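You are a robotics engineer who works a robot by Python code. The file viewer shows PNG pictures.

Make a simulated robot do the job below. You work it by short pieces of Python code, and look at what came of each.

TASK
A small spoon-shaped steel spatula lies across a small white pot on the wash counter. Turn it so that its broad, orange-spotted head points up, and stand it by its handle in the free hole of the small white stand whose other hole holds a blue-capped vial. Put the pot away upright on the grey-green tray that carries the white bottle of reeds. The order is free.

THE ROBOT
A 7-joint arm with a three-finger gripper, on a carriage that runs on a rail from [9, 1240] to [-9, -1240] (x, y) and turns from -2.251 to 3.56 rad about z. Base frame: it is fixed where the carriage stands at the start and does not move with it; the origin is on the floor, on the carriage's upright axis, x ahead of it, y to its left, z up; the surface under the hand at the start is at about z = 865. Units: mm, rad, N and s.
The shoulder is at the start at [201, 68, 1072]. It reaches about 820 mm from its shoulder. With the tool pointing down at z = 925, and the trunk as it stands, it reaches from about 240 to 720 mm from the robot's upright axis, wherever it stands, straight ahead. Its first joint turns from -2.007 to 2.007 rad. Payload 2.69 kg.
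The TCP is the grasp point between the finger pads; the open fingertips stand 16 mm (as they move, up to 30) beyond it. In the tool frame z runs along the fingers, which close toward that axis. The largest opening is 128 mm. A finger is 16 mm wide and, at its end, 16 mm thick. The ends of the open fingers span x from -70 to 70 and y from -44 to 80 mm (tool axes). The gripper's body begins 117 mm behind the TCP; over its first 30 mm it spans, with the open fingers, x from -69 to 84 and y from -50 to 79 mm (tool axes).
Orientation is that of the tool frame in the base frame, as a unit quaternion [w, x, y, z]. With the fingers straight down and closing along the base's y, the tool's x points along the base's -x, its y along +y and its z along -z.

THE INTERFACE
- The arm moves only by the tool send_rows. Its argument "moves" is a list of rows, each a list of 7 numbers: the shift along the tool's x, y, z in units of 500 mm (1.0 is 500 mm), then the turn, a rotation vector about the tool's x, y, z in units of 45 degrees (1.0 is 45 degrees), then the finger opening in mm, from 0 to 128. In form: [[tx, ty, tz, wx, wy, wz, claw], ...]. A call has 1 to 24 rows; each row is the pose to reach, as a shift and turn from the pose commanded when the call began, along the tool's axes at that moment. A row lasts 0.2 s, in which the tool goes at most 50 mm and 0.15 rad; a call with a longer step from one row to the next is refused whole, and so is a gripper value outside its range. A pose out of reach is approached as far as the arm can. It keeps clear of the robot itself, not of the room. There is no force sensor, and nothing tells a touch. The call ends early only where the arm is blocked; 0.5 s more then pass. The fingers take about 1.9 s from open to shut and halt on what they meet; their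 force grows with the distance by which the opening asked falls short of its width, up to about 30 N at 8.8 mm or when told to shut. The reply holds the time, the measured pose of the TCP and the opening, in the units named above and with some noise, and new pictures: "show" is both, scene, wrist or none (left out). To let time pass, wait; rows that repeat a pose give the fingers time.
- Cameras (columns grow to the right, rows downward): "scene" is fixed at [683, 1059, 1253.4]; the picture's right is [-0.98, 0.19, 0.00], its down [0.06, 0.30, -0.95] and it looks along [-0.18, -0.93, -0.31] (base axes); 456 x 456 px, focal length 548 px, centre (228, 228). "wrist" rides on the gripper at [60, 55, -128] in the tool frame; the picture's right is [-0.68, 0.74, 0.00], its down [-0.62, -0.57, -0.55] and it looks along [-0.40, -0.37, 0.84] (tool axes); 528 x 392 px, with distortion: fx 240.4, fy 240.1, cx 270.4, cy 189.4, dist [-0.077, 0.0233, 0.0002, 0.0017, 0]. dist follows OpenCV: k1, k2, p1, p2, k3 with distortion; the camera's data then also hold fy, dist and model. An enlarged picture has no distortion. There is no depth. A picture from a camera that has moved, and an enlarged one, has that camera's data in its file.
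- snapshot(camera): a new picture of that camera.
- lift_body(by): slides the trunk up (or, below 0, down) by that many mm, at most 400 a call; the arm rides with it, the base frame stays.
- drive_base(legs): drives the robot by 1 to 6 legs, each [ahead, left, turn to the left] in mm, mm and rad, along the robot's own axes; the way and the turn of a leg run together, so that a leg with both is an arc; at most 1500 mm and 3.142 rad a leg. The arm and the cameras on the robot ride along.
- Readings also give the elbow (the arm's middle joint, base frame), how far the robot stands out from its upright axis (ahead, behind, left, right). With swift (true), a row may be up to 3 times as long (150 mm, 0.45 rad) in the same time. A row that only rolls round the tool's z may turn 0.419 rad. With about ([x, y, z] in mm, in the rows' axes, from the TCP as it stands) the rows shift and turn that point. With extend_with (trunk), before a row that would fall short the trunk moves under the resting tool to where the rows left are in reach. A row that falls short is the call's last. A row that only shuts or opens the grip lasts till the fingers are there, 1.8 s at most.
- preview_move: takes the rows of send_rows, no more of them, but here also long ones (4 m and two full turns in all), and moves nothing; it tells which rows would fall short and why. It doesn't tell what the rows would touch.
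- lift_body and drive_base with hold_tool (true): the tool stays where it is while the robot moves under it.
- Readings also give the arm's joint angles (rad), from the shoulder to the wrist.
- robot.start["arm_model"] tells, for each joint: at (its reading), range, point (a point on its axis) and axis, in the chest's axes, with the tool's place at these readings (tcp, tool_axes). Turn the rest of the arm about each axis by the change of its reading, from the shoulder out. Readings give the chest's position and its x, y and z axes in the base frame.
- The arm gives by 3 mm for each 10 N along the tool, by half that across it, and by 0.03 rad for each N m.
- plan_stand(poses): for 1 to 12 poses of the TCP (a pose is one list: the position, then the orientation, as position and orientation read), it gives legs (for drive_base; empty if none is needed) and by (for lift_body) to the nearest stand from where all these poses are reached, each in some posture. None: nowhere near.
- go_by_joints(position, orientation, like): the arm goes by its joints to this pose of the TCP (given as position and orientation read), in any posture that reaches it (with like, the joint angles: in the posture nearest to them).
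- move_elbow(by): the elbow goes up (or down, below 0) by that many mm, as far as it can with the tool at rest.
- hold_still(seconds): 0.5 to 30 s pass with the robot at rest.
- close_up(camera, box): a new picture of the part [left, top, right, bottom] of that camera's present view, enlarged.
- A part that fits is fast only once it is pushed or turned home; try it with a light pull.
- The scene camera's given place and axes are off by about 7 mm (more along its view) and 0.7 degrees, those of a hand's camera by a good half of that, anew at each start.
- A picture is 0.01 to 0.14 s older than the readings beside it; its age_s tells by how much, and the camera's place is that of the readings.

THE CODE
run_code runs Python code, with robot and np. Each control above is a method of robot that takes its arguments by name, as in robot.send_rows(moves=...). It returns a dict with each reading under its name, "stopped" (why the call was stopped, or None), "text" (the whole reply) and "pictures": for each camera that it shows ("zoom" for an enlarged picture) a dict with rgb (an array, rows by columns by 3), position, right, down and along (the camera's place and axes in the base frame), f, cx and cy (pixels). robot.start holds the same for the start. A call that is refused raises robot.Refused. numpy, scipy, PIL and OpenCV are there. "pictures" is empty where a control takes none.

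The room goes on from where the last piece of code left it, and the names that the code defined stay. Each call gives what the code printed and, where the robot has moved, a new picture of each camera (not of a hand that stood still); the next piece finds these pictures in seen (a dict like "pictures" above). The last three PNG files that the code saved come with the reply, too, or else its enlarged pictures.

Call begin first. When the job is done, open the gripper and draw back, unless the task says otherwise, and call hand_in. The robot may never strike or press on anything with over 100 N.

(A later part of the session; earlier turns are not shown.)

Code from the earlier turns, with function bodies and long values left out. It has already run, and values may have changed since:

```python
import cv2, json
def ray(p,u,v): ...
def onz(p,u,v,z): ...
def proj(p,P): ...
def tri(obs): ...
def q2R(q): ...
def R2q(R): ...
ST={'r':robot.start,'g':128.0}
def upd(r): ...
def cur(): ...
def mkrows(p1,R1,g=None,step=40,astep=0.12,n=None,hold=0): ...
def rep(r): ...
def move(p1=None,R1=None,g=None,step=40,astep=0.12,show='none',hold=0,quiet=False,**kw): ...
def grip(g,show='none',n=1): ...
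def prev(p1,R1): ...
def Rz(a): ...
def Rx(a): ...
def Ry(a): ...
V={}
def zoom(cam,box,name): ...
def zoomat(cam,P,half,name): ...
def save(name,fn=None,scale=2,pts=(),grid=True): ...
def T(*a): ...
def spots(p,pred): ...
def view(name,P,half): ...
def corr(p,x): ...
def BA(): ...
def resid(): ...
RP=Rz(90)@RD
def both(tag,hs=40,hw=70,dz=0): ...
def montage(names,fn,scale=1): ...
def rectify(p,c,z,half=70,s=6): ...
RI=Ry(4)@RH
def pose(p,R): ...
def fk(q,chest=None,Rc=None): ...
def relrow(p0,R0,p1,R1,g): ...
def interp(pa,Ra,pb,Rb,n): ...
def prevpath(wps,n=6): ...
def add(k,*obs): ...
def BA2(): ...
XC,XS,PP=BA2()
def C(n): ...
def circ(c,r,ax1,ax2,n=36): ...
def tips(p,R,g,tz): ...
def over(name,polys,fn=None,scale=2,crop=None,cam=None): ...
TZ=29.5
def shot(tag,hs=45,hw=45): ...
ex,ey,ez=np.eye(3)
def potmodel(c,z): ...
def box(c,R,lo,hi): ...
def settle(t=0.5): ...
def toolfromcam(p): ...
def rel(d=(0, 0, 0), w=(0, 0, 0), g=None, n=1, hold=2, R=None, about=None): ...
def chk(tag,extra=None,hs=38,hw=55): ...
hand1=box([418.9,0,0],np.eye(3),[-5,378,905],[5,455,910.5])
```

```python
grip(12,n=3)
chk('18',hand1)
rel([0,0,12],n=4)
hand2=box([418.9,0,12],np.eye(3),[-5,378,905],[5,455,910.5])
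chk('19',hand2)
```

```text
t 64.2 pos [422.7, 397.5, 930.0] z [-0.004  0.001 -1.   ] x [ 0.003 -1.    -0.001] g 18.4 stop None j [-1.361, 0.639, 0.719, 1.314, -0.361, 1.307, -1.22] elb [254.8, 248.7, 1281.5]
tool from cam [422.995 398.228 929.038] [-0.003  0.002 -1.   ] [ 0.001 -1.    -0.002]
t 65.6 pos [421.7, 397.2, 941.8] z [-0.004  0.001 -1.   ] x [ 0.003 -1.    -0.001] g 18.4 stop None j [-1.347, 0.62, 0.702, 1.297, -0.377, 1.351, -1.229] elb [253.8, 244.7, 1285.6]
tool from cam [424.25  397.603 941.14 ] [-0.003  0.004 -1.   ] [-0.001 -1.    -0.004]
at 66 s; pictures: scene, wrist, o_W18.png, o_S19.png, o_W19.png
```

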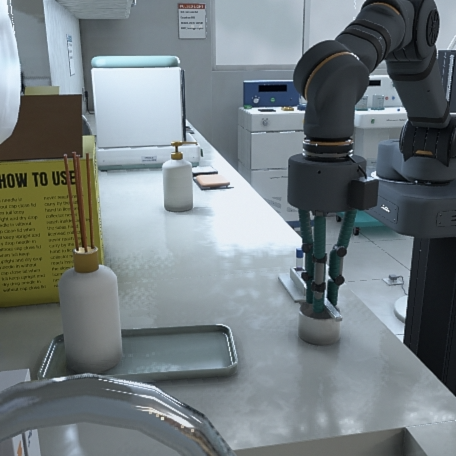

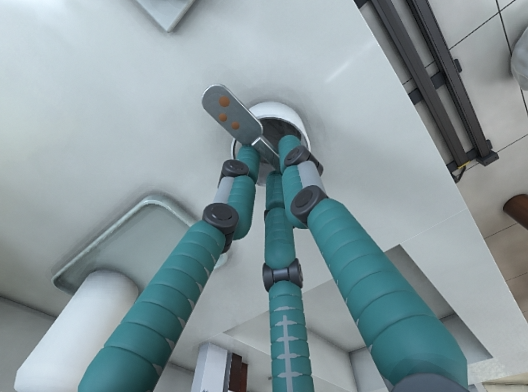

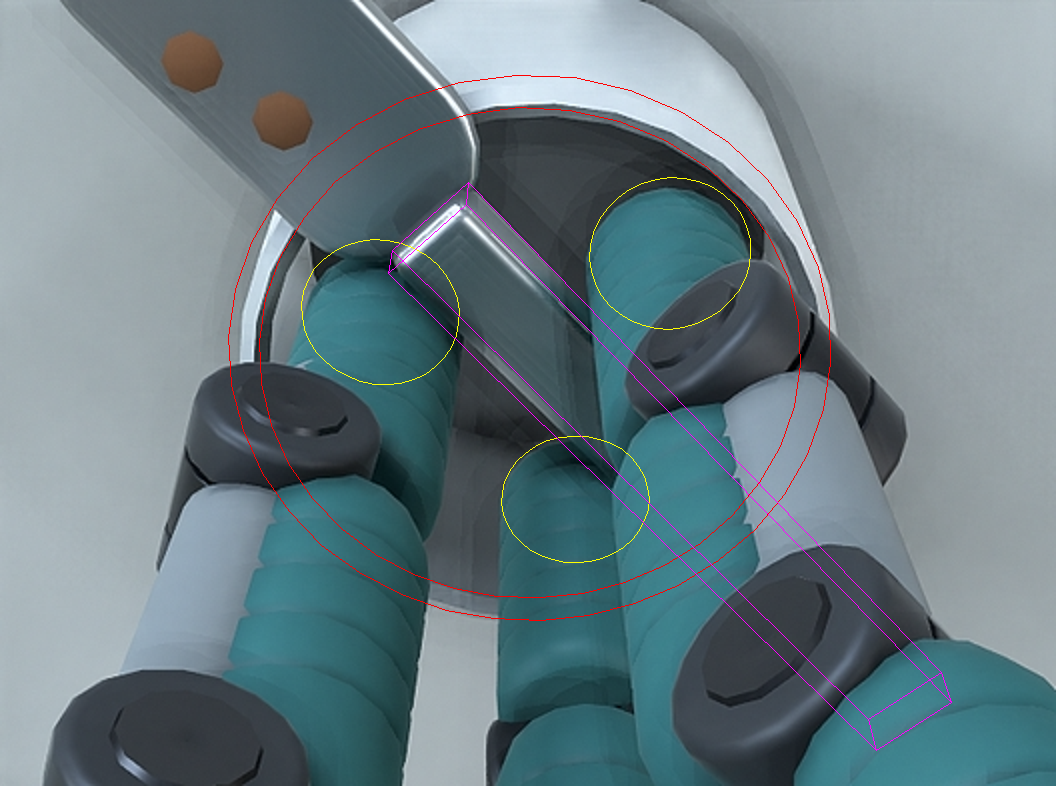

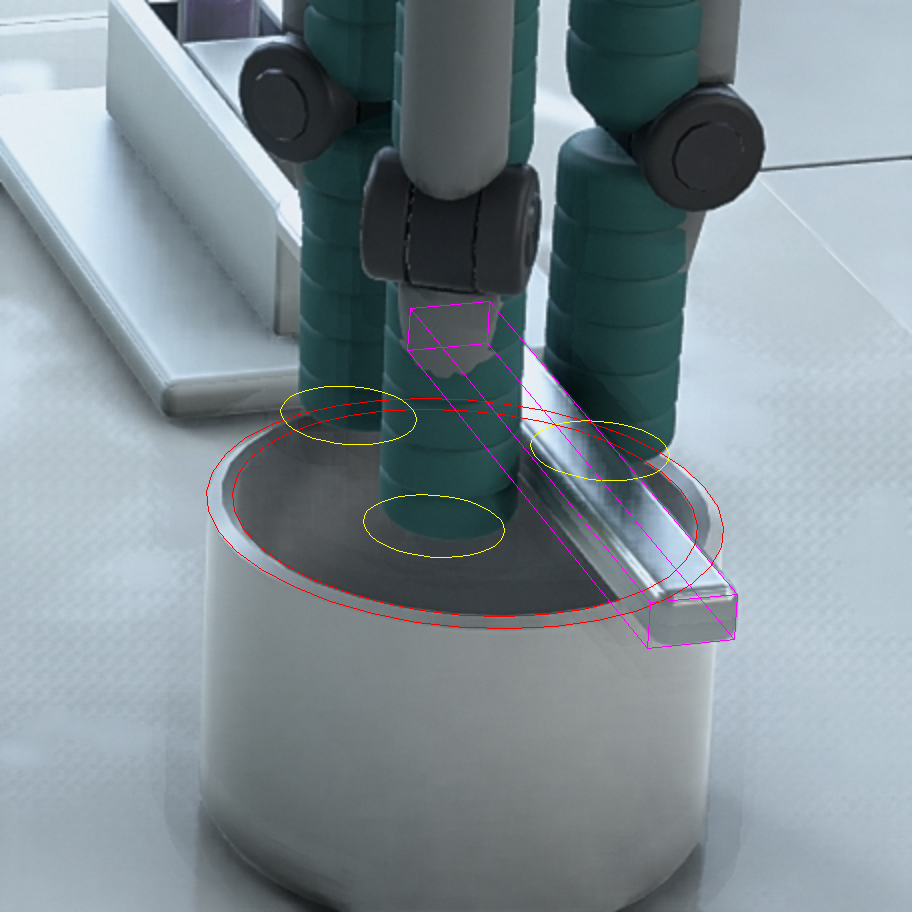

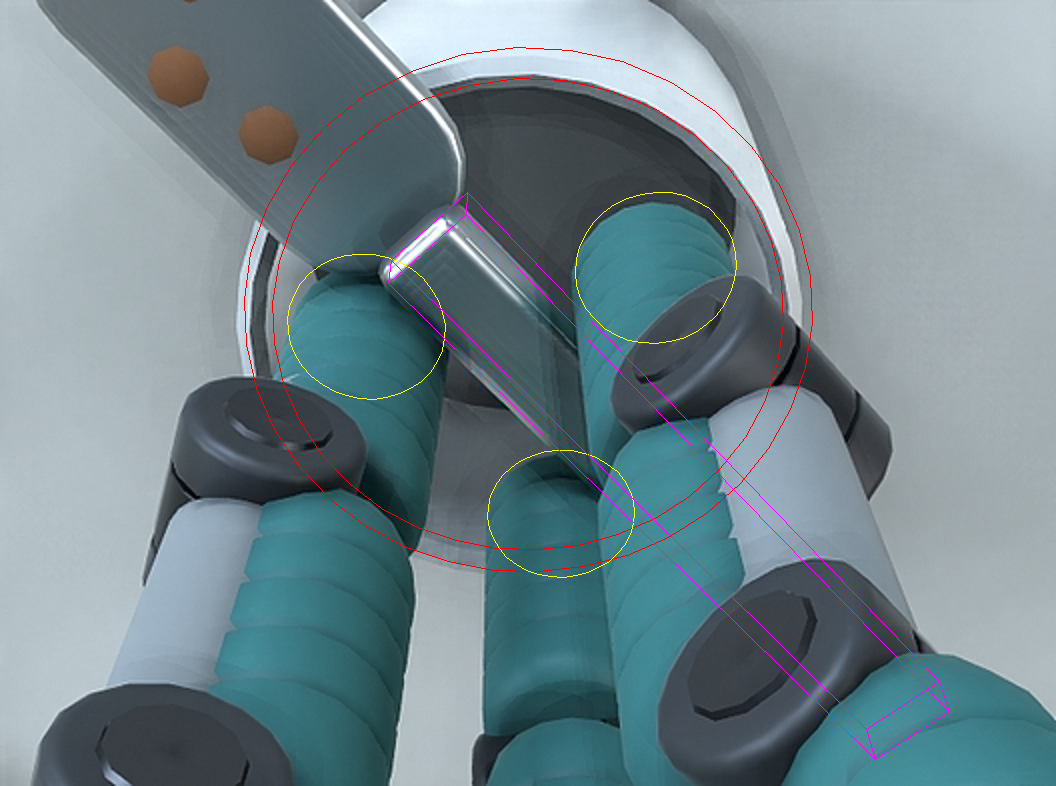

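```python
def inhand(tag):
    p=zoom('wrist',[190,70,280,160],'H'+tag)
    im=np.asarray(p['rgb']).astype(float)
    mask=((im[...,0]-im[...,2]>12)&(im[...,0]>im[...,1])).astype(np.uint8)
    n,lab,st,ce=cv2.connectedComponentsWithStats(mask)
    print(tag,[(ce[i].round(1).tolist(),int(st[i,4])) for i in range(1,n) if st[i,4]>60])
inhand('19')
prevpath([([424,398,1040],RP),([390,290,1030],RI),([371,268.5,928],RI)],n=8)
r=move([423,397,1040],RP,step=20)
r=move([385,285,1030],RI,astep=0.09,hold=2)
inhand('20')
```

```text
19 [([220.1, 141.4], 1760), ([214.8, 210.4], 996), ([268.5, 245.3], 920)]
every row is in reach
t 67.1 pos [423.7, 396.6, 1039.5] z [-0.003  0.003 -1.   ] x [-0.    -1.    -0.003] g 18.4 stop None j [-1.185, 0.408, 0.6, 1.061, -0.552, 1.784, -1.351] elb [259.5, 232.2, 1306.7]
Traceback (most recent call last):
  File "code31", line 11, in <module>
    r=move([385,285,1030],RI,astep=0.09,hold=2)
  File "code3", line 26, in move
    assert len(rows)<=24,len(rows)
           ^^^^^^^^^^^^^
AssertionError: 25
at 67 s; pictures: scene, wrist, 162_zoom.png
```

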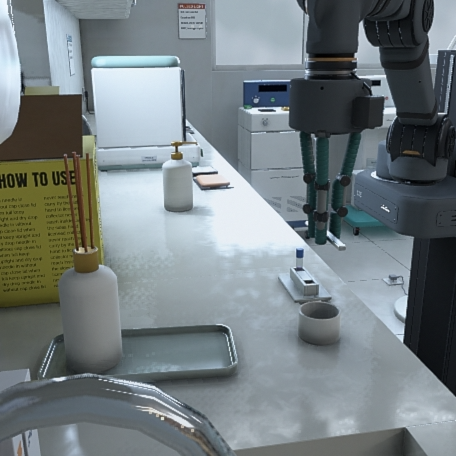

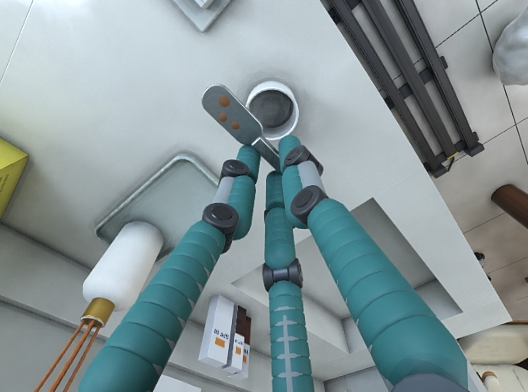

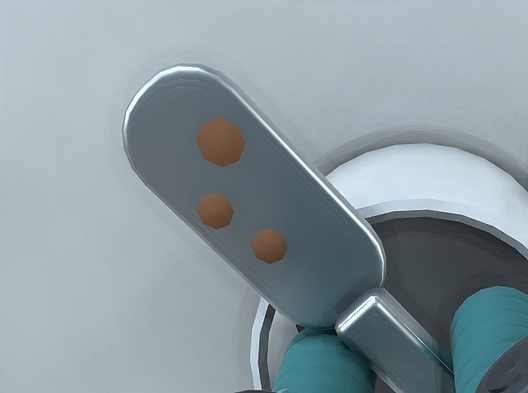

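```python
r=move([385,285,1030],RI,astep=0.1,hold=2)
inhand('20')
```

```text
t 73.6 pos [383.4, 286.1, 1031.3] z [ 0.998 -0.001 -0.065] x [0.065 0.001 0.998] g 18.4 stop None j [-0.487, -1.433, 0.716, 2.309, -1.813, 1.874, -0.709] elb [127.7, 227.7, 1279.7]
20 [([72.5, 53.7], 1443), ([60.2, 83.5], 2133), ([93.0, 145.9], 2204), ([220.0, 141.2], 1774), ([214.7, 210.2], 1005), ([268.4, 245.1], 940), ([214.2, 258.2], 677)]
at 74 s; pictures: scene, wrist, 167_zoom.png
```

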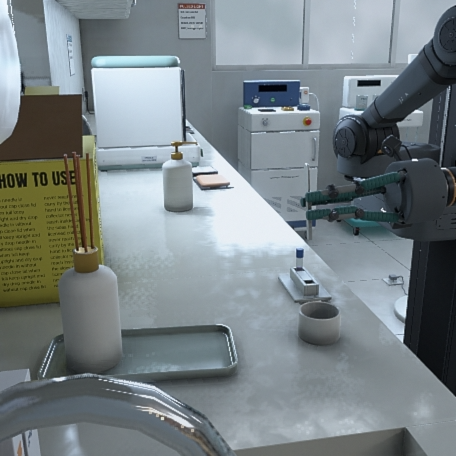

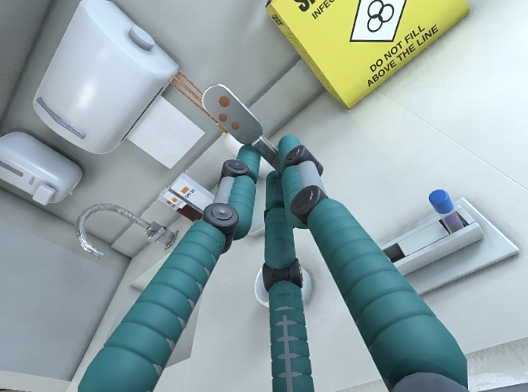

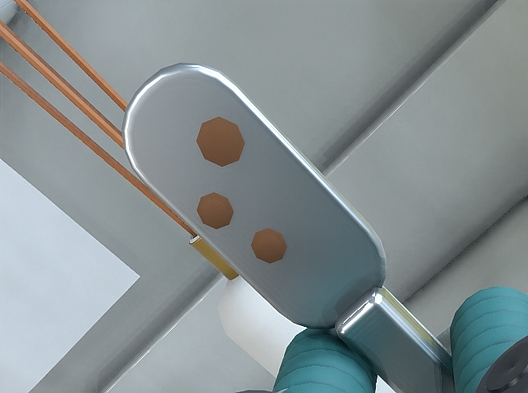

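```python
E=np.array([-57.4,4.2,21.9]); HC=np.array([392.45,264.35,889.5])
tgt=HC+[0,0,15]-RI@E; print(tgt)
r=move(tgt+[0,0,25],RI,step=20,hold=1)
r=move(tgt,RI,step=10,hold=3)
holem=[[PP[k] for k in ('h_-x+y','h_+x+y','h_+x-y','h_-x-y','h_-x+y')],[PP['h2_-x+y'],PP['h2_+x+y']],circ(PP['cap'],5.5,ex,ey)]
def spat(p,R): return box(p,R,[-57.4,-0.8,19.2],[19.3,9.2,24.6])
def chk2(tag,hs=38,dz=0):
    zoomat('scene',HC+[0,0,15+dz],hs,'S'+tag); zoomat('wrist',HC+[0,-20,0],62,'W'+tag)
    p,R=toolfromcam(V['W'+tag]); g=ST['r']['gripper_width']; p2,R2=cur()
    print('tool from cam',p,R[:,2],R[:,0],'end',p+R@E,'end by reading',p2+R2@E)
    pl=[holem,tips(p,R,g,TZ),spat(p,R)]
    over('S'+tag,pl); over('W'+tag,pl)
chk2('21')
```

```text
[374.607 268.55  963.288]
t 74.6 pos [376.5, 267.6, 986.0] z [ 0.998  0.003 -0.065] x [0.065 0.    0.998] g 18.4 stop None j [-0.454, -1.522, 0.878, 2.311, -1.733, 1.794, -0.517] elb [107.2, 243.7, 1238.9]
t 75.9 pos [374.6, 268.8, 963.9] z [ 0.997  0.    -0.072] x [ 0.072 -0.003  0.997] g 18.4 stop None j [-0.447, -1.532, 0.958, 2.272, -1.716, 1.759, -0.459] elb [101.7, 254.5, 1216.9]
tool from cam [374.737 268.387 961.616] [ 0.997  0.001 -0.076] [ 0.076 -0.005  0.997] end [392.209 264.47  902.698] end by reading [392.304 264.765 905.059]
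at 76 s; pictures: scene, wrist, o_S21.png, o_W21.png
```

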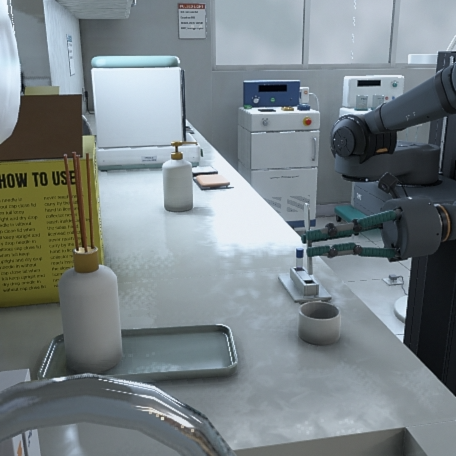

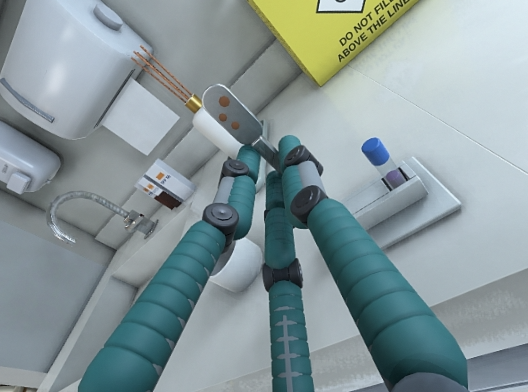

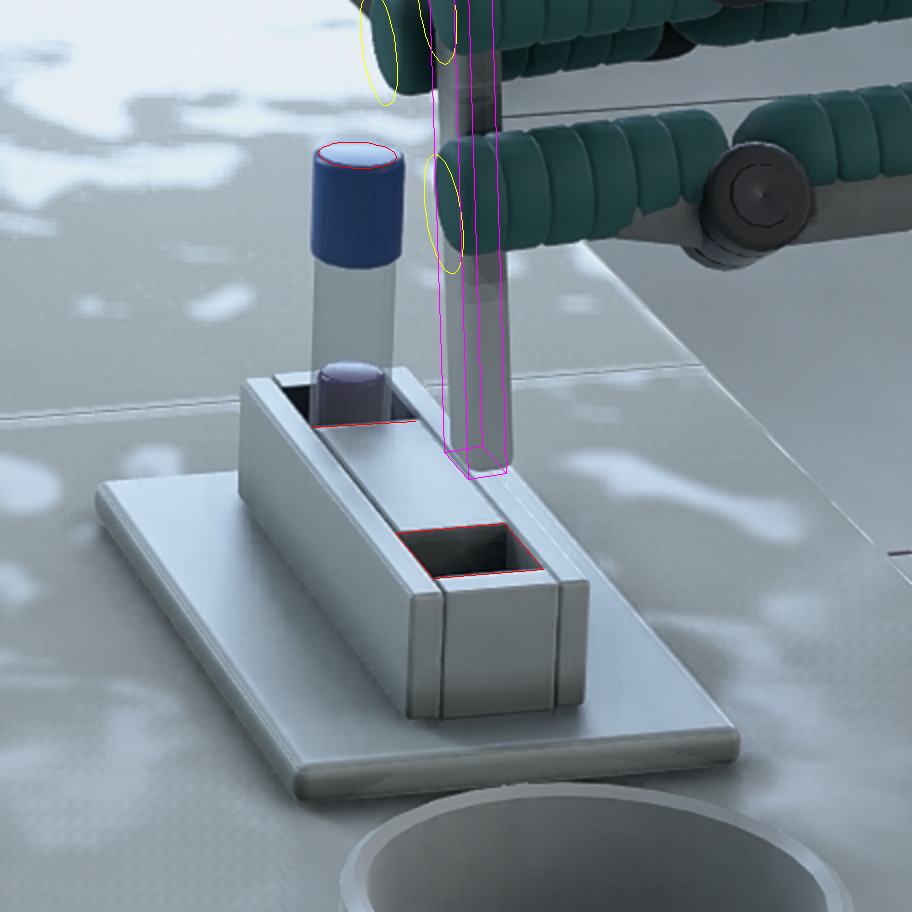

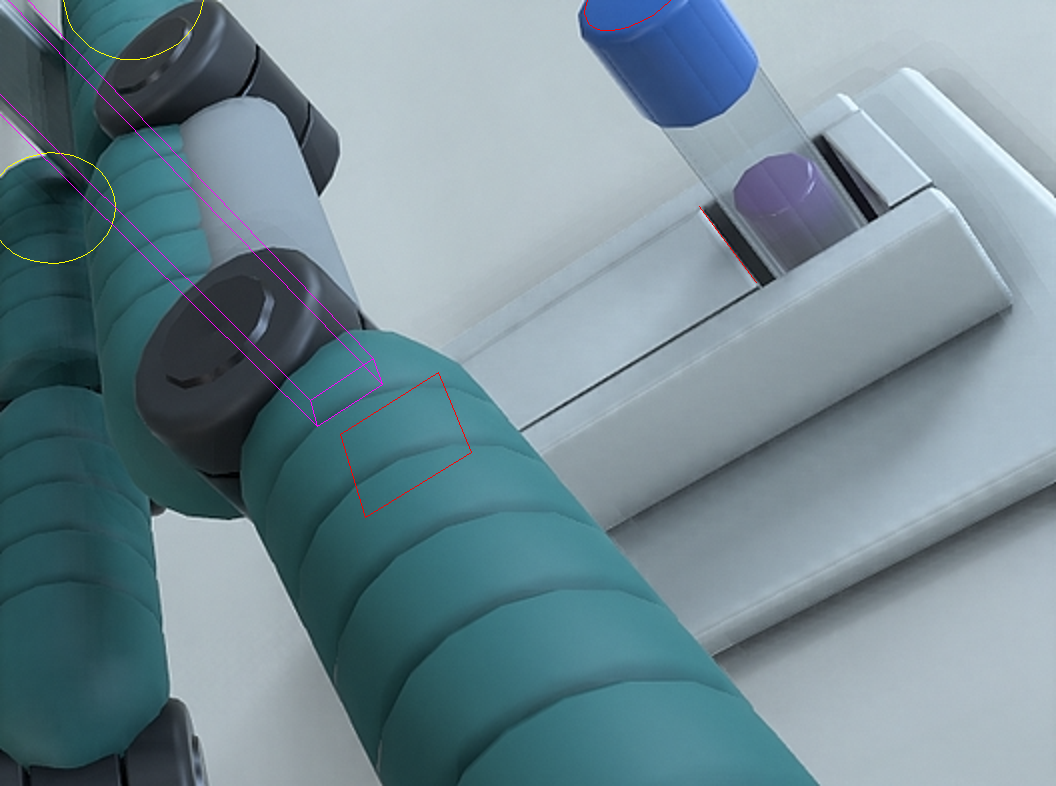

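```python
E=np.array([-58.7,4.2,21.3])
def spat(p,R): return box(p,R,[-58.7,-0.8,18.6],[18.5,9.2,24.0])
rel([1.5,0,-19],n=6,hold=3)
chk2('22'); inhand('22')
```

```text
t 77.8 pos [375.0, 268.1, 946.0] z [ 0.997  0.002 -0.075] x [ 0.075 -0.004  0.997] g 18.4 stop None j [-0.443, -1.534, 1.026, 2.239, -1.716, 1.742, -0.419] elb [99.4, 261.0, 1201.4]
tool from cam [375.522 269.074 943.36 ] [ 0.997  0.001 -0.076] [ 0.076 -0.005  0.997] end [392.307 265.2   883.192] end by reading [391.848 264.179 885.852]
22 [([23.1, 58.5], 615), ([15.7, 83.6], 563), ([58.1, 122.0], 3718), ([9.6, 104.9], 216), ([220.0, 141.3], 1769), ([214.6, 210.3], 998), ([268.4, 245.2], 938)]
at 78 s; pictures: scene, wrist, o_S22.png, o_W22.png
```

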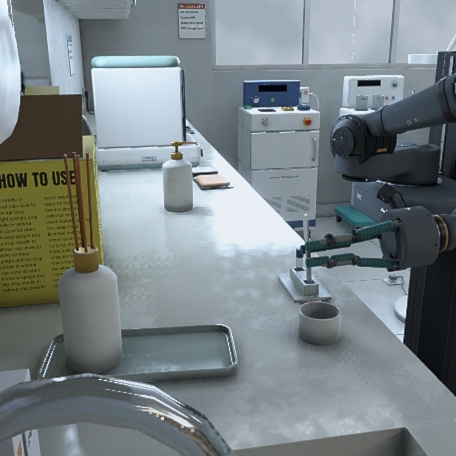

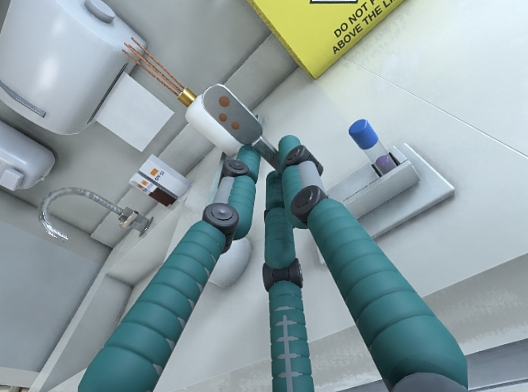

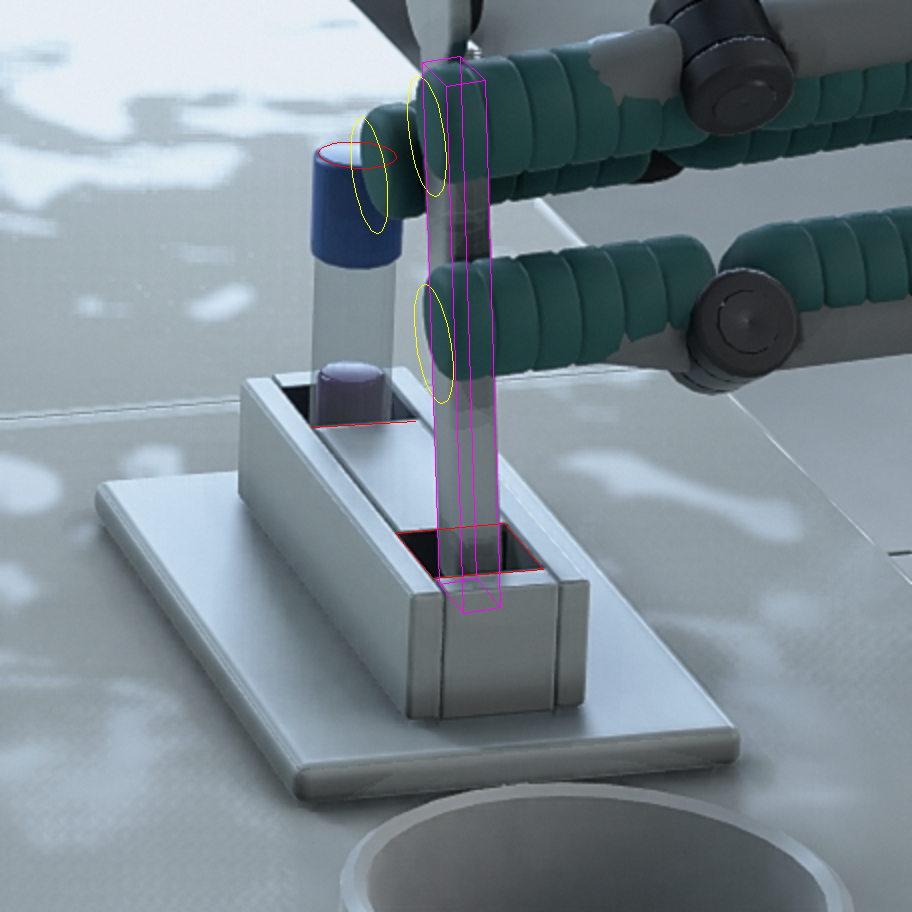

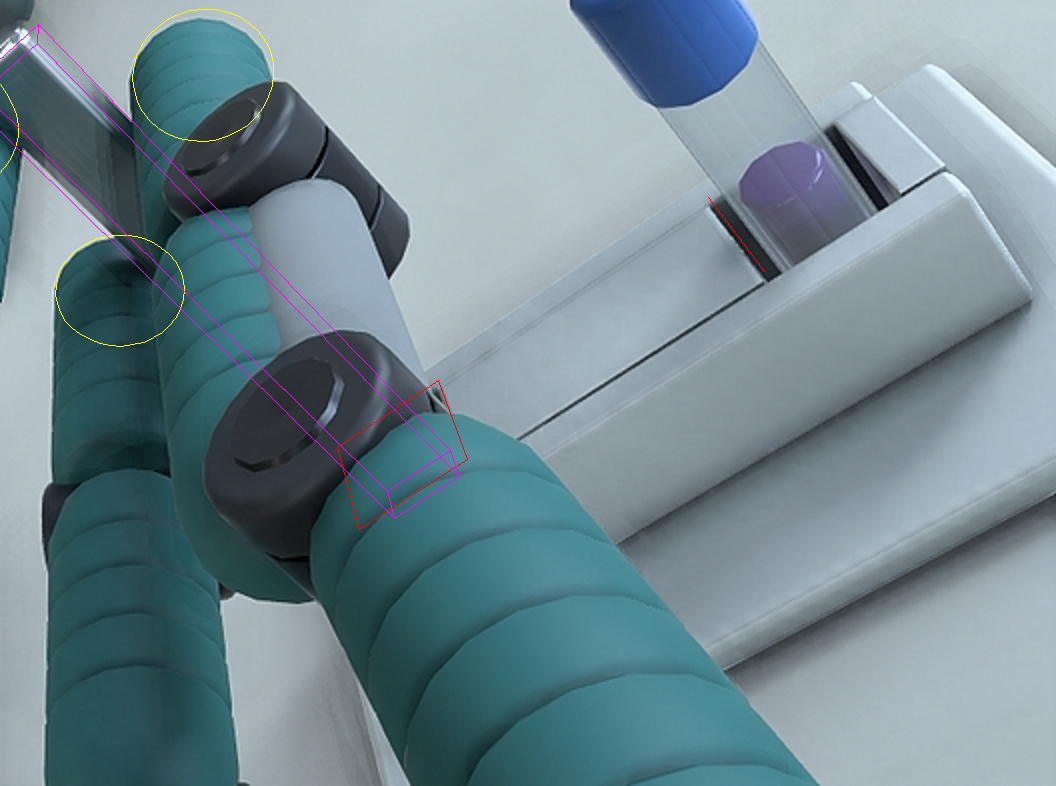

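```python
SB=[270,225,346,301]
def sgrab(tag): return zoom('scene',SB,'S'+tag)
ref=sgrab('ref'); save('Sref')
def gray(p): return cv2.cvtColor(np.asarray(p['rgb']).astype(np.uint8),cv2.COLOR_RGB2GRAY).astype(np.float32)
def match(pref,p,cx,cy,h):
    a=gray(pref);b=gray(p); t=a[cy-h:cy+h+1,cx-h:cx+h+1]
    m=cv2.matchTemplate(b,t,cv2.TM_CCOEFF_NORMED); _,mx,_,(x,y)=cv2.minMaxLoc(m)
    sub=lambda l,c,r:0.5*(l-r)/(l-2*c+r)
    return np.array([x+sub(*m[y,x-1:x+2])+h-cx,y+sub(*m[y-1:y+2,x])+h-cy]),mx
pp,RR=cur(); KN=pp+RR@np.array([-22,-20,-12]); print(proj(C('Sref'),KN))
```

```text
[380.697 245.256]
at 78 s; pictures: Sref.png
```

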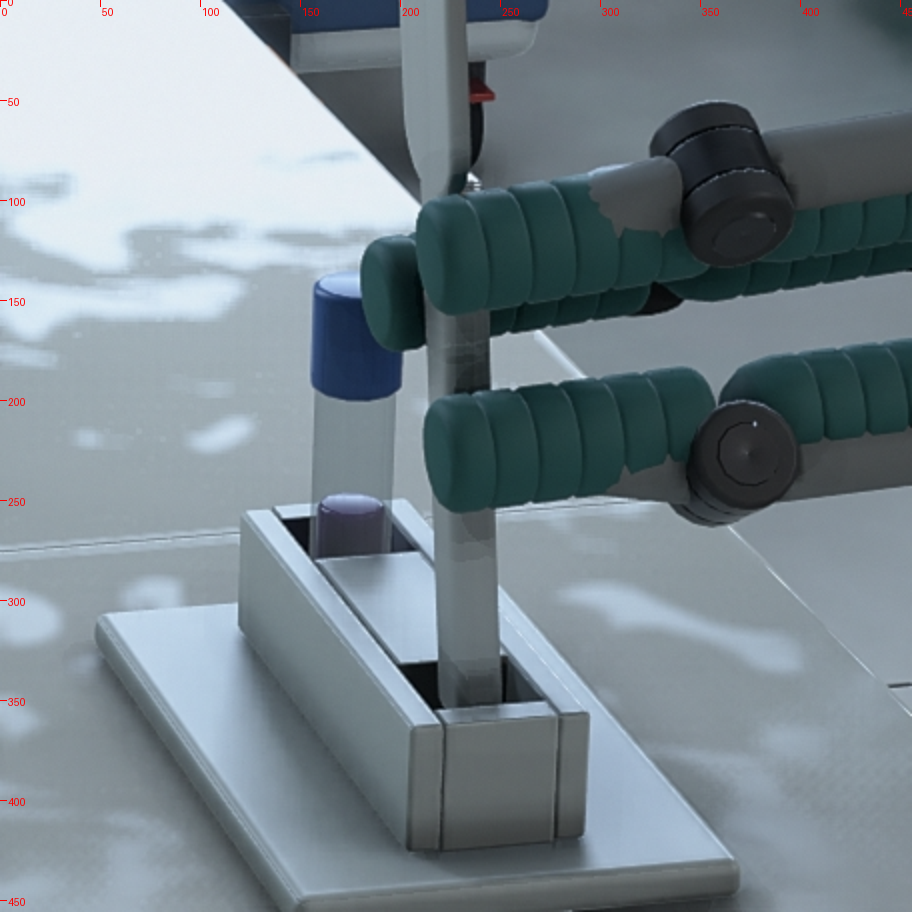

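```python
cr=C('Sref')
J=np.column_stack([proj(cr,KN+ex)-proj(cr,KN),proj(cr,KN+ez)-proj(cr,KN)])
def trk(tag):
    p=sgrab(tag); d,m=match(ref,p,368,228,22); d2,m2=match(ref,p,250,415,14); d3,m3=match(ref,p,70,320,25)
    print(tag,'hand dx,dz',np.linalg.solve(J,d),round(m,2),'stand px',d3,round(m3,2))
    pw=zoom('wrist',[190,70,280,160],'H'+tag)
    print('   in hand',[ (match(V['H22'],pw,*c,h)[0]).round(2).tolist() for c,h in (((220,141),30),((268,245),22))])
rel([2.5,-0.3,-9.5],n=4,hold=3); trk('23')
rel([0,0,-1.5],n=2,hold=3); trk('24')
rel([0,0,-1.2],n=2,hold=3); trk('25')
save('S25')
```

```text
t 79.3 pos [377.5, 268.3, 935.8] z [ 0.997  0.    -0.075] x [ 0.075 -0.003  0.997] g 18.4 stop None j [-0.436, -1.532, 1.063, 2.222, -1.723, 1.733, -0.396] elb [101.1, 267.0, 1194.4]
23 hand dx,dz [ 3.298 -9.583] 0.72 stand px [-0.004  0.006] 1.0
   in hand [[-0.03999999910593033, 0.019999999552965164], [-0.029999999329447746, 0.019999999552965164]]
t 80.4 pos [378.5, 268.3, 934.5] z [ 0.997  0.003 -0.075] x [ 0.075 -0.003  0.997] g 18.4 stop None j [-0.436, -1.532, 1.066, 2.22, -1.723, 1.733, -0.394] elb [98.3, 267.4, 1189.0]
24 hand dx,dz [  2.798 -10.606] 0.73 stand px [-0.009  0.012] 1.0
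   in hand [[-0.05000000074505806, 0.019999999552965164], [-0.019999999552965164, 0.009999999776482582]]
t 81.5 pos [378.3, 267.8, 932.4] z [ 0.997  0.003 -0.075] x [ 0.075 -0.003  0.997] g 18.4 stop None j [-0.436, -1.532, 1.073, 2.217, -1.723, 1.731, -0.391] elb [96.7, 267.2, 1188.2]
25 hand dx,dz [  3.149 -12.137] 0.79 stand px [-0.008  0.013] 1.0
   in hand [[-0.05999999865889549, 0.029999999329447746], [-0.03999999910593033, 0.03999999910593033]]
at 82 s; pictures: scene, wrist, S25.png
```

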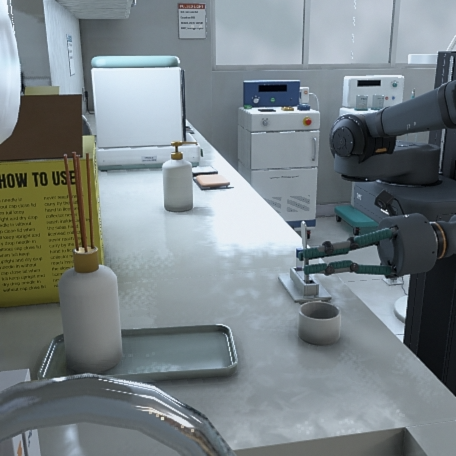

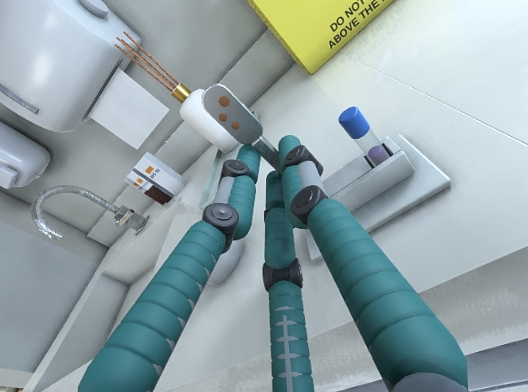

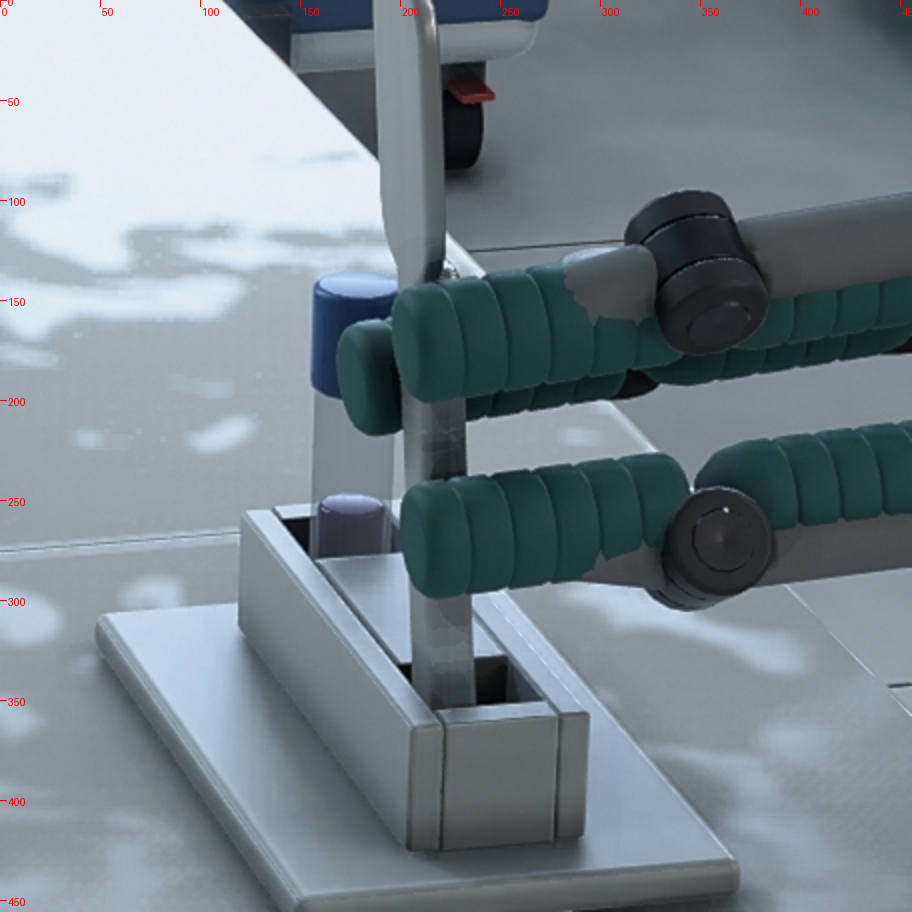

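```python
def trk(tag):
    p=sgrab(tag); d,m=match(V['S25'],p,358,270,18); d3,m3=match(ref,p,70,320,25)
    pw=zoom('wrist',[190,70,280,160],'H'+tag)
    print(tag,'hand dx,dz from 25',np.linalg.solve(J,d),round(m,2),'stand px',d3,'in hand',[ match(V['H22'],pw,*c,h)[0].astype(float).round(2).tolist() for c,h in (((220,141),30),((268,245),22))])
rel([0.7,0,-0.9],n=2,hold=3); trk('26')
rel([0,0,-0.9],n=2,hold=3); trk('27')
save('S27')
```

```text
t 82.6 pos [378.7, 268.2, 932.2] z [ 0.997  0.003 -0.075] x [ 0.075 -0.003  0.997] g 18.4 stop None j [-0.433, -1.531, 1.077, 2.217, -1.724, 1.731, -0.387] elb [98.5, 265.9, 1187.3]
26 hand dx,dz from 25 [ 1.067 -1.007] 0.55 stand px [-0.695 -0.167] in hand [[-0.05, 0.03], [-0.03, 0.04]]
t 83.7 pos [378.7, 268.2, 932.2] z [ 0.997  0.    -0.075] x [ 0.075 -0.003  0.997] g 18.4 stop None j [-0.433, -1.531, 1.077, 2.217, -1.724, 1.731, -0.387] elb [98.5, 265.9, 1187.3]
27 hand dx,dz from 25 [ 2.091 -0.737] 0.53 stand px [-0.703 -0.169] in hand [[-0.06, 0.04], [-0.03, 0.04]]
at 84 s; pictures: scene, wrist, S27.png
```

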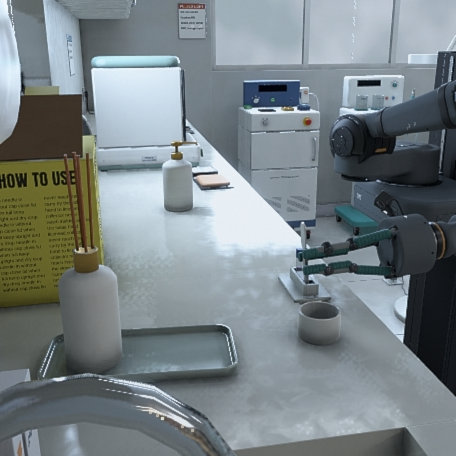

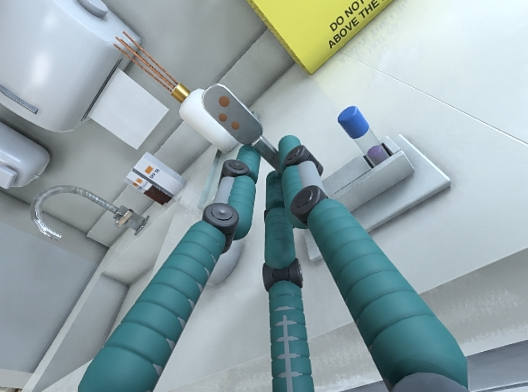

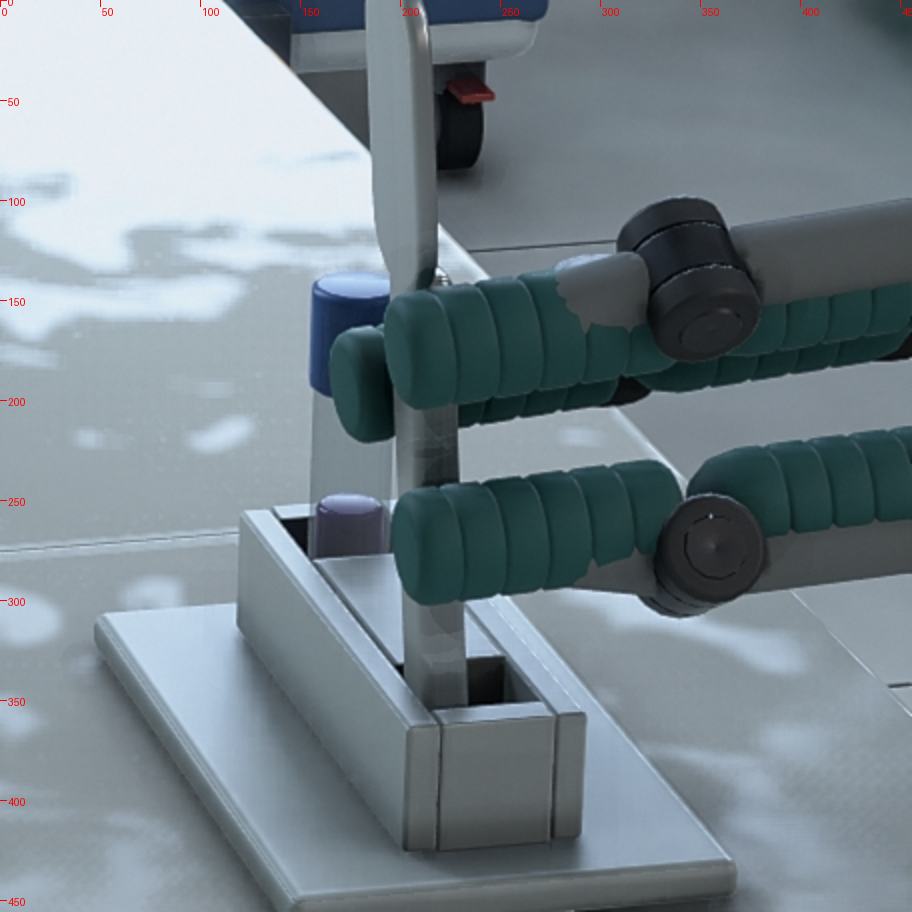

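```python
def shift(a,b,sl):
    A=cv2.GaussianBlur(gray(V[a]),(0,0),1.0);B=cv2.GaussianBlur(gray(V[b]),(0,0),1.0)
    x0,y0,x1,y1=sl
    m=cv2.matchTemplate(B[y0-10:y1+10,x0-10:x1+10],A[y0:y1,x0:x1],cv2.TM_CCOEFF_NORMED); _,mx,_,(x,y)=cv2.minMaxLoc(m)
    sub=lambda l,c,r:0.5*(l-r)/(l-2*c+r)
    return np.array([x+sub(*m[y,x-1:x+2])-10,y+sub(*m[y-1:y+2,x])-10],float)
rel([0,0,-0.8],n=2,hold=3); trk('28')
for a,b in (('S24','S25'),('S25','S26'),('S26','S27'),('S27','S28')):
    try: print(a,b,np.linalg.solve(J,shift(a,b,(300,100,400,180))))
    except Exception as e: print(e)
```

```text
t 84.8 pos [379.8, 268.9, 931.9] z [ 0.997  0.002 -0.075] x [ 0.075 -0.004  0.997] g 18.4 stop None j [-0.435, -1.527, 1.077, 2.213, -1.728, 1.733, -0.391] elb [98.5, 265.9, 1187.3]
28 hand dx,dz from 25 [ 0.763 -1.382] 0.97 stand px [-0.894 -0.037] in hand [[-0.06, 0.04], [-0.04, 0.04]]
S24 S25 [ 0.033 -1.586]
S25 S26 [ 1.06  -0.966]
S26 S27 [0.006 0.038]
S27 S28 [-0.298 -0.405]
at 85 s; pictures: scene, wrist, 202_zoom.png, 203_zoom.png
```

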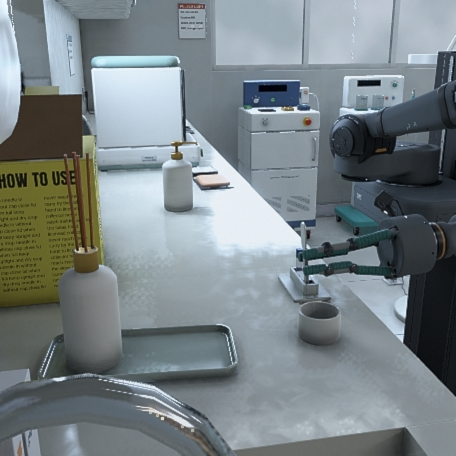

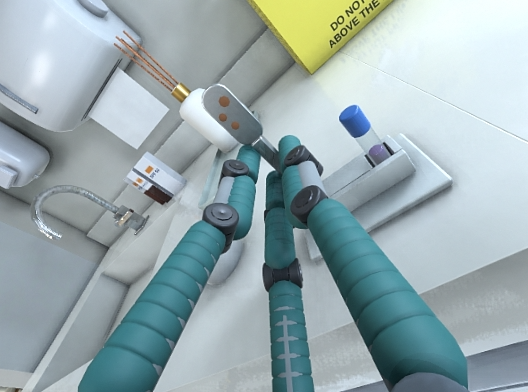

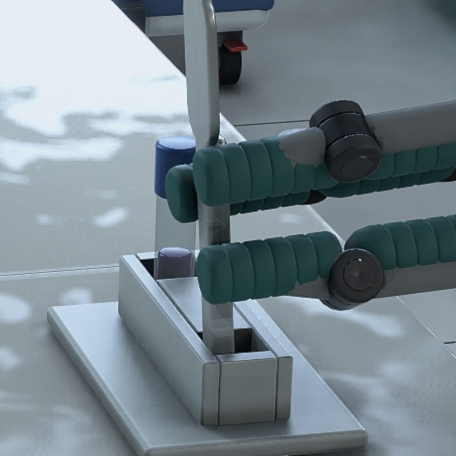

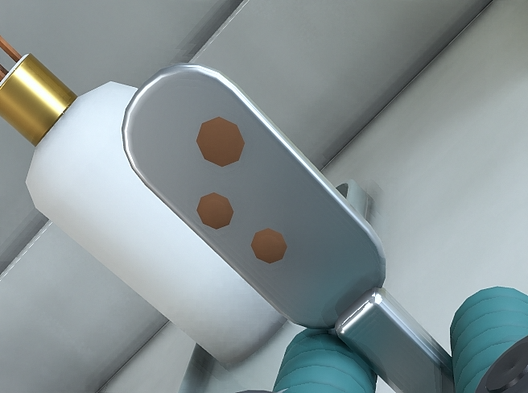

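```python
rel([0,0,-1.2],n=1,hold=4); trk('29')
for a,b in (('S28','S29'),):
    print(a,b,np.linalg.solve(J,shift(a,b,(300,100,400,180))))
```

```text
t 85.9 pos [379.5, 268.6, 931.4] z [ 0.998  0.    -0.071] x [ 0.071 -0.006  0.997] g 18.4 stop None j [-0.436, -1.527, 1.082, 2.211, -1.728, 1.737, -0.387] elb [97.4, 267.6, 1187.2]
29 hand dx,dz from 25 [ 0.971 -1.677] 0.83 stand px [-0.911 -0.037] in hand [[0.04, -0.07], [0.01, -0.03]]
S28 S29 [-0.262 -0.339]
at 86 s; pictures: scene, wrist, 206_zoom.png, 207_zoom.png
```

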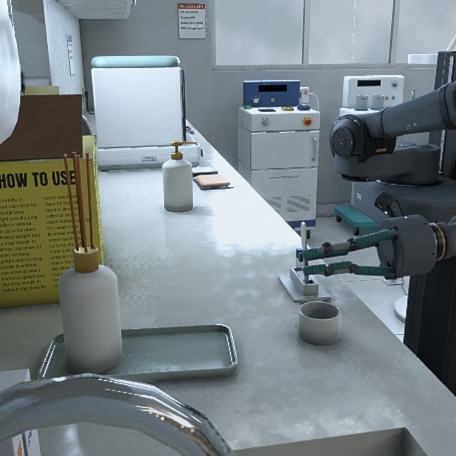

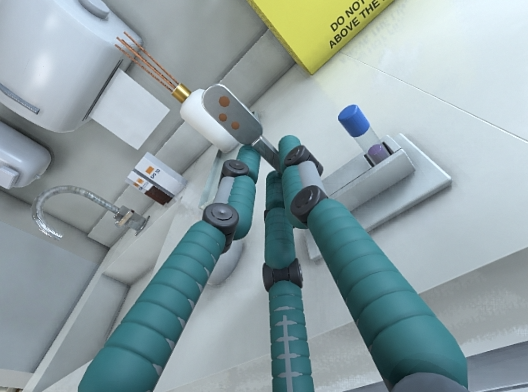

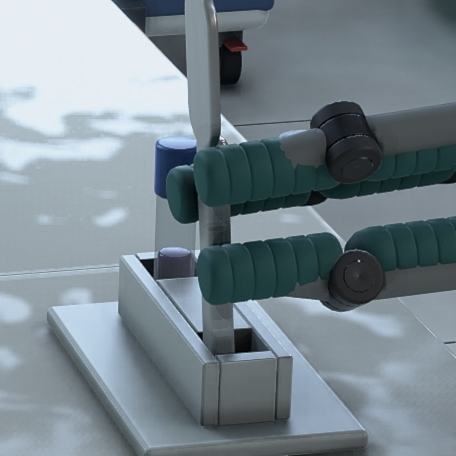

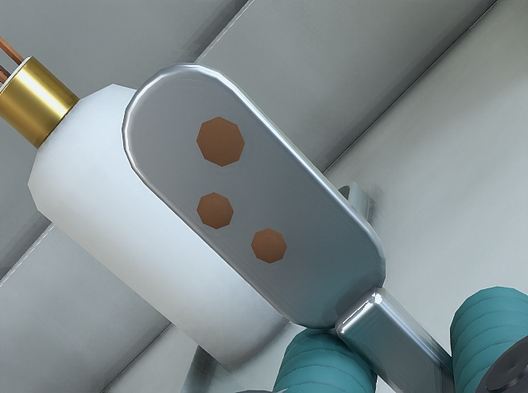

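```python
rel([0,0,0.8],n=1,hold=3); trk('30')
grip(24,n=4)
trk('31'); save('S31'); save('H31')
```

```text
t 86.8 pos [379.5, 268.5, 931.6] z [ 0.997  0.    -0.075] x [ 0.075 -0.003  0.997] g 18.4 stop None j [-0.435, -1.529, 1.079, 2.213, -1.726, 1.733, -0.389] elb [101.1, 267.7, 1192.0]
30 hand dx,dz from 25 [ 0.693 -1.623] 0.52 stand px [-0.891 -0.061] in hand [[-0.03, -0.01], [-0.02, 0.0]]
t 88.0 pos [379.5, 268.5, 931.6] z [ 0.997  0.    -0.075] x [ 0.075 -0.003  0.997] g 23.9 stop None j [-0.435, -1.529, 1.079, 2.213, -1.726, 1.733, -0.389] elb [101.1, 267.7, 1192.0]
31 hand dx,dz from 25 [-0.579 -5.519] 0.74 stand px [-0.895 -0.059] in hand [[4.75, -6.52], [1.8, -6.07]]
at 88 s; pictures: scene, wrist, S31.png, H31.png
```

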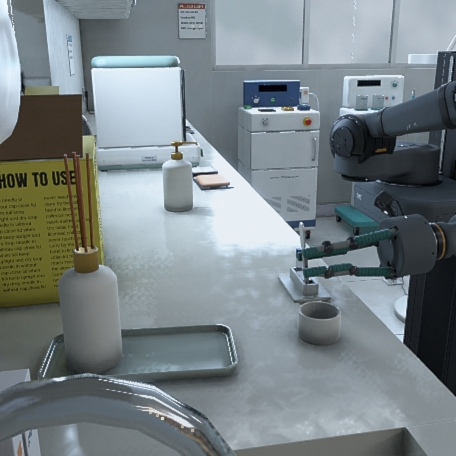

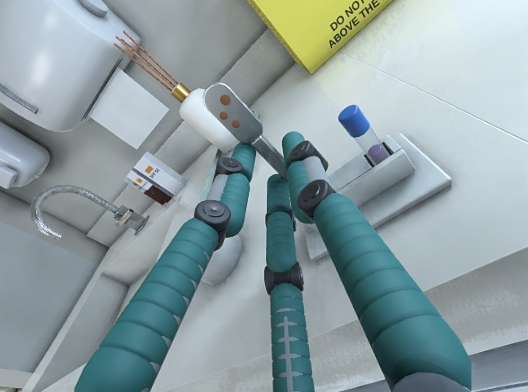

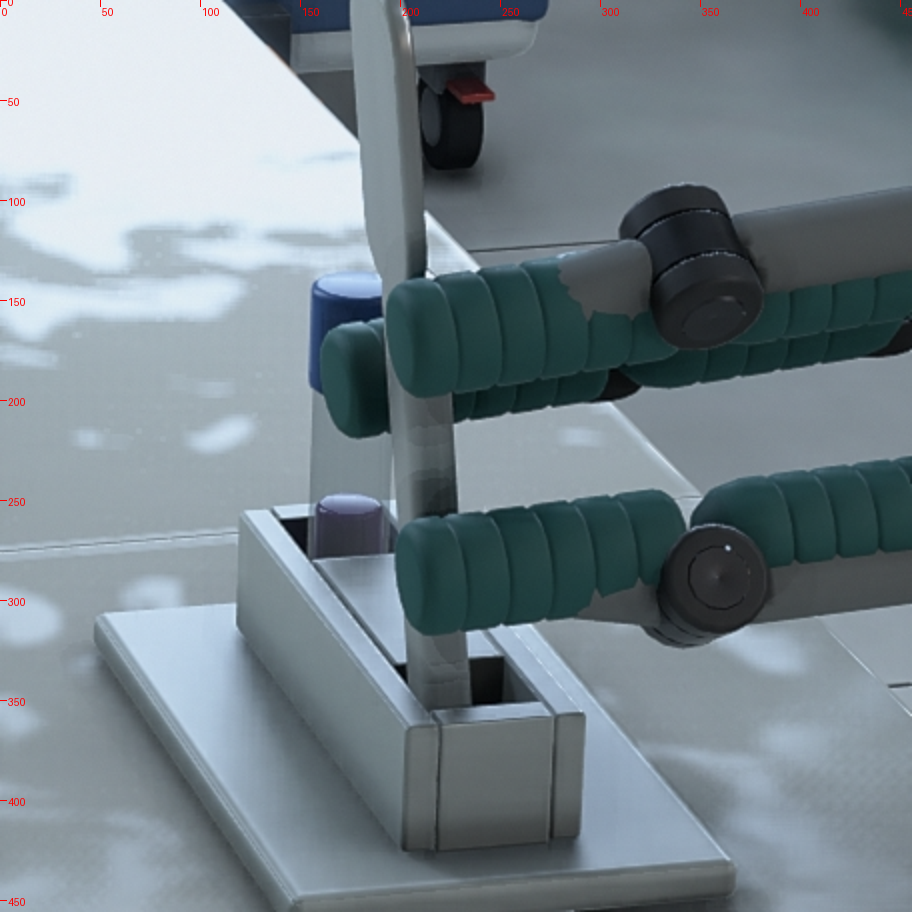

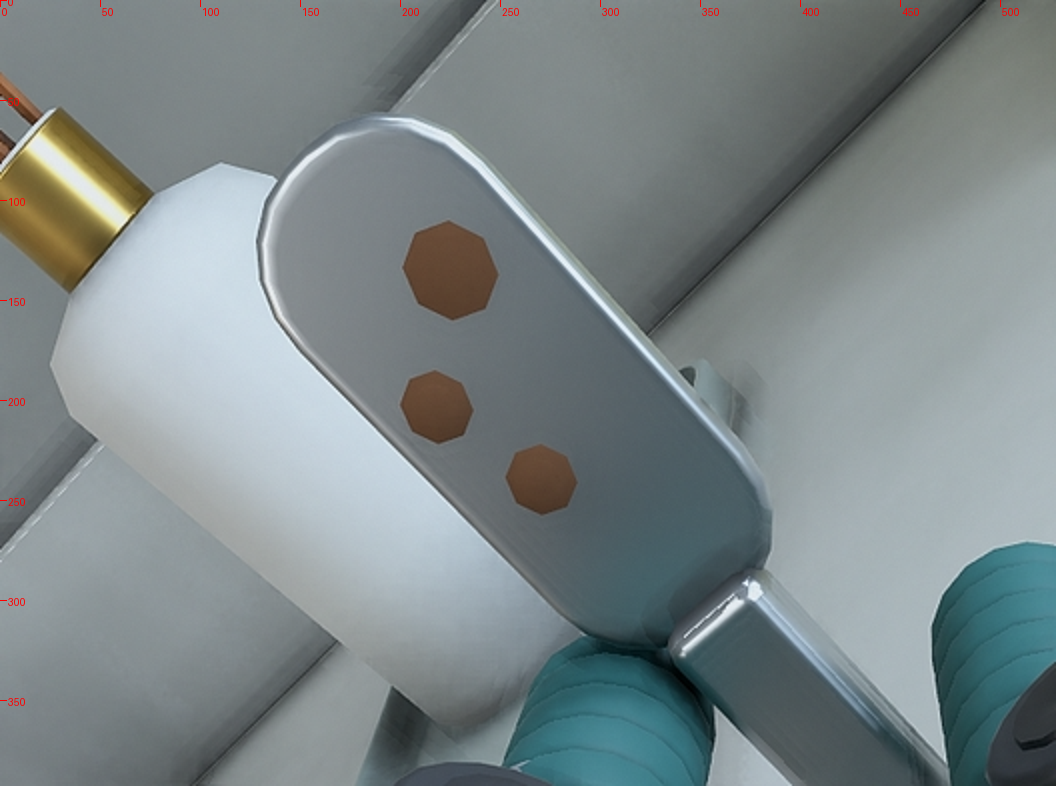

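```python
rel([0,0.7,-2],n=3,hold=3)
trk('32')
for a,b in (('S31','S32'),):
    print('hand',np.linalg.solve(J,shift(a,b,(300,100,400,180))),'head px',shift(a,b,(172,60,220,130)),'foot px',shift(a,b,(200,335,245,352)))
save('S32'); zoom('wrist',[225,110,335,220],'W32'); save('W32')
```

```text
t 89.3 pos [378.1, 268.2, 928.5] z [ 0.997  0.    -0.075] x [ 0.075 -0.003  0.997] g 23.9 stop None j [-0.435, -1.529, 1.089, 2.208, -1.726, 1.73, -0.384] elb [97.5, 267.0, 1184.2]
32 hand dx,dz from 25 [ 0.247 -8.327] 0.52 stand px [-0.892 -0.065] in hand [[-13.92, -18.2], [-15.03, -16.77]]
Traceback (most recent call last):
  File "code41", line 5, in <module>
    print('hand',np.linalg.solve(J,shift(a,b,(300,100,400,180))),'head px',shift(a,b,(172,60,220,130)),'foot px',shift(a,b,(200,335,245,352)))
                                   ~~~~~^^^^^^^^^^^^^^^^^^^^^^^
  File "code38", line 7, in shift
    return np.array([x+sub(*m[y,x-1:x+2])-10,y+sub(*m[y-1:y+2,x])-10],float)
                                               ~~~^^^^^^^^^^^^^^^
TypeError: shift.<locals>.<lambda>() missing 1 required positional argument: 'r'
at 89 s; pictures: scene, wrist, 217_zoom.png, 218_zoom.png
```

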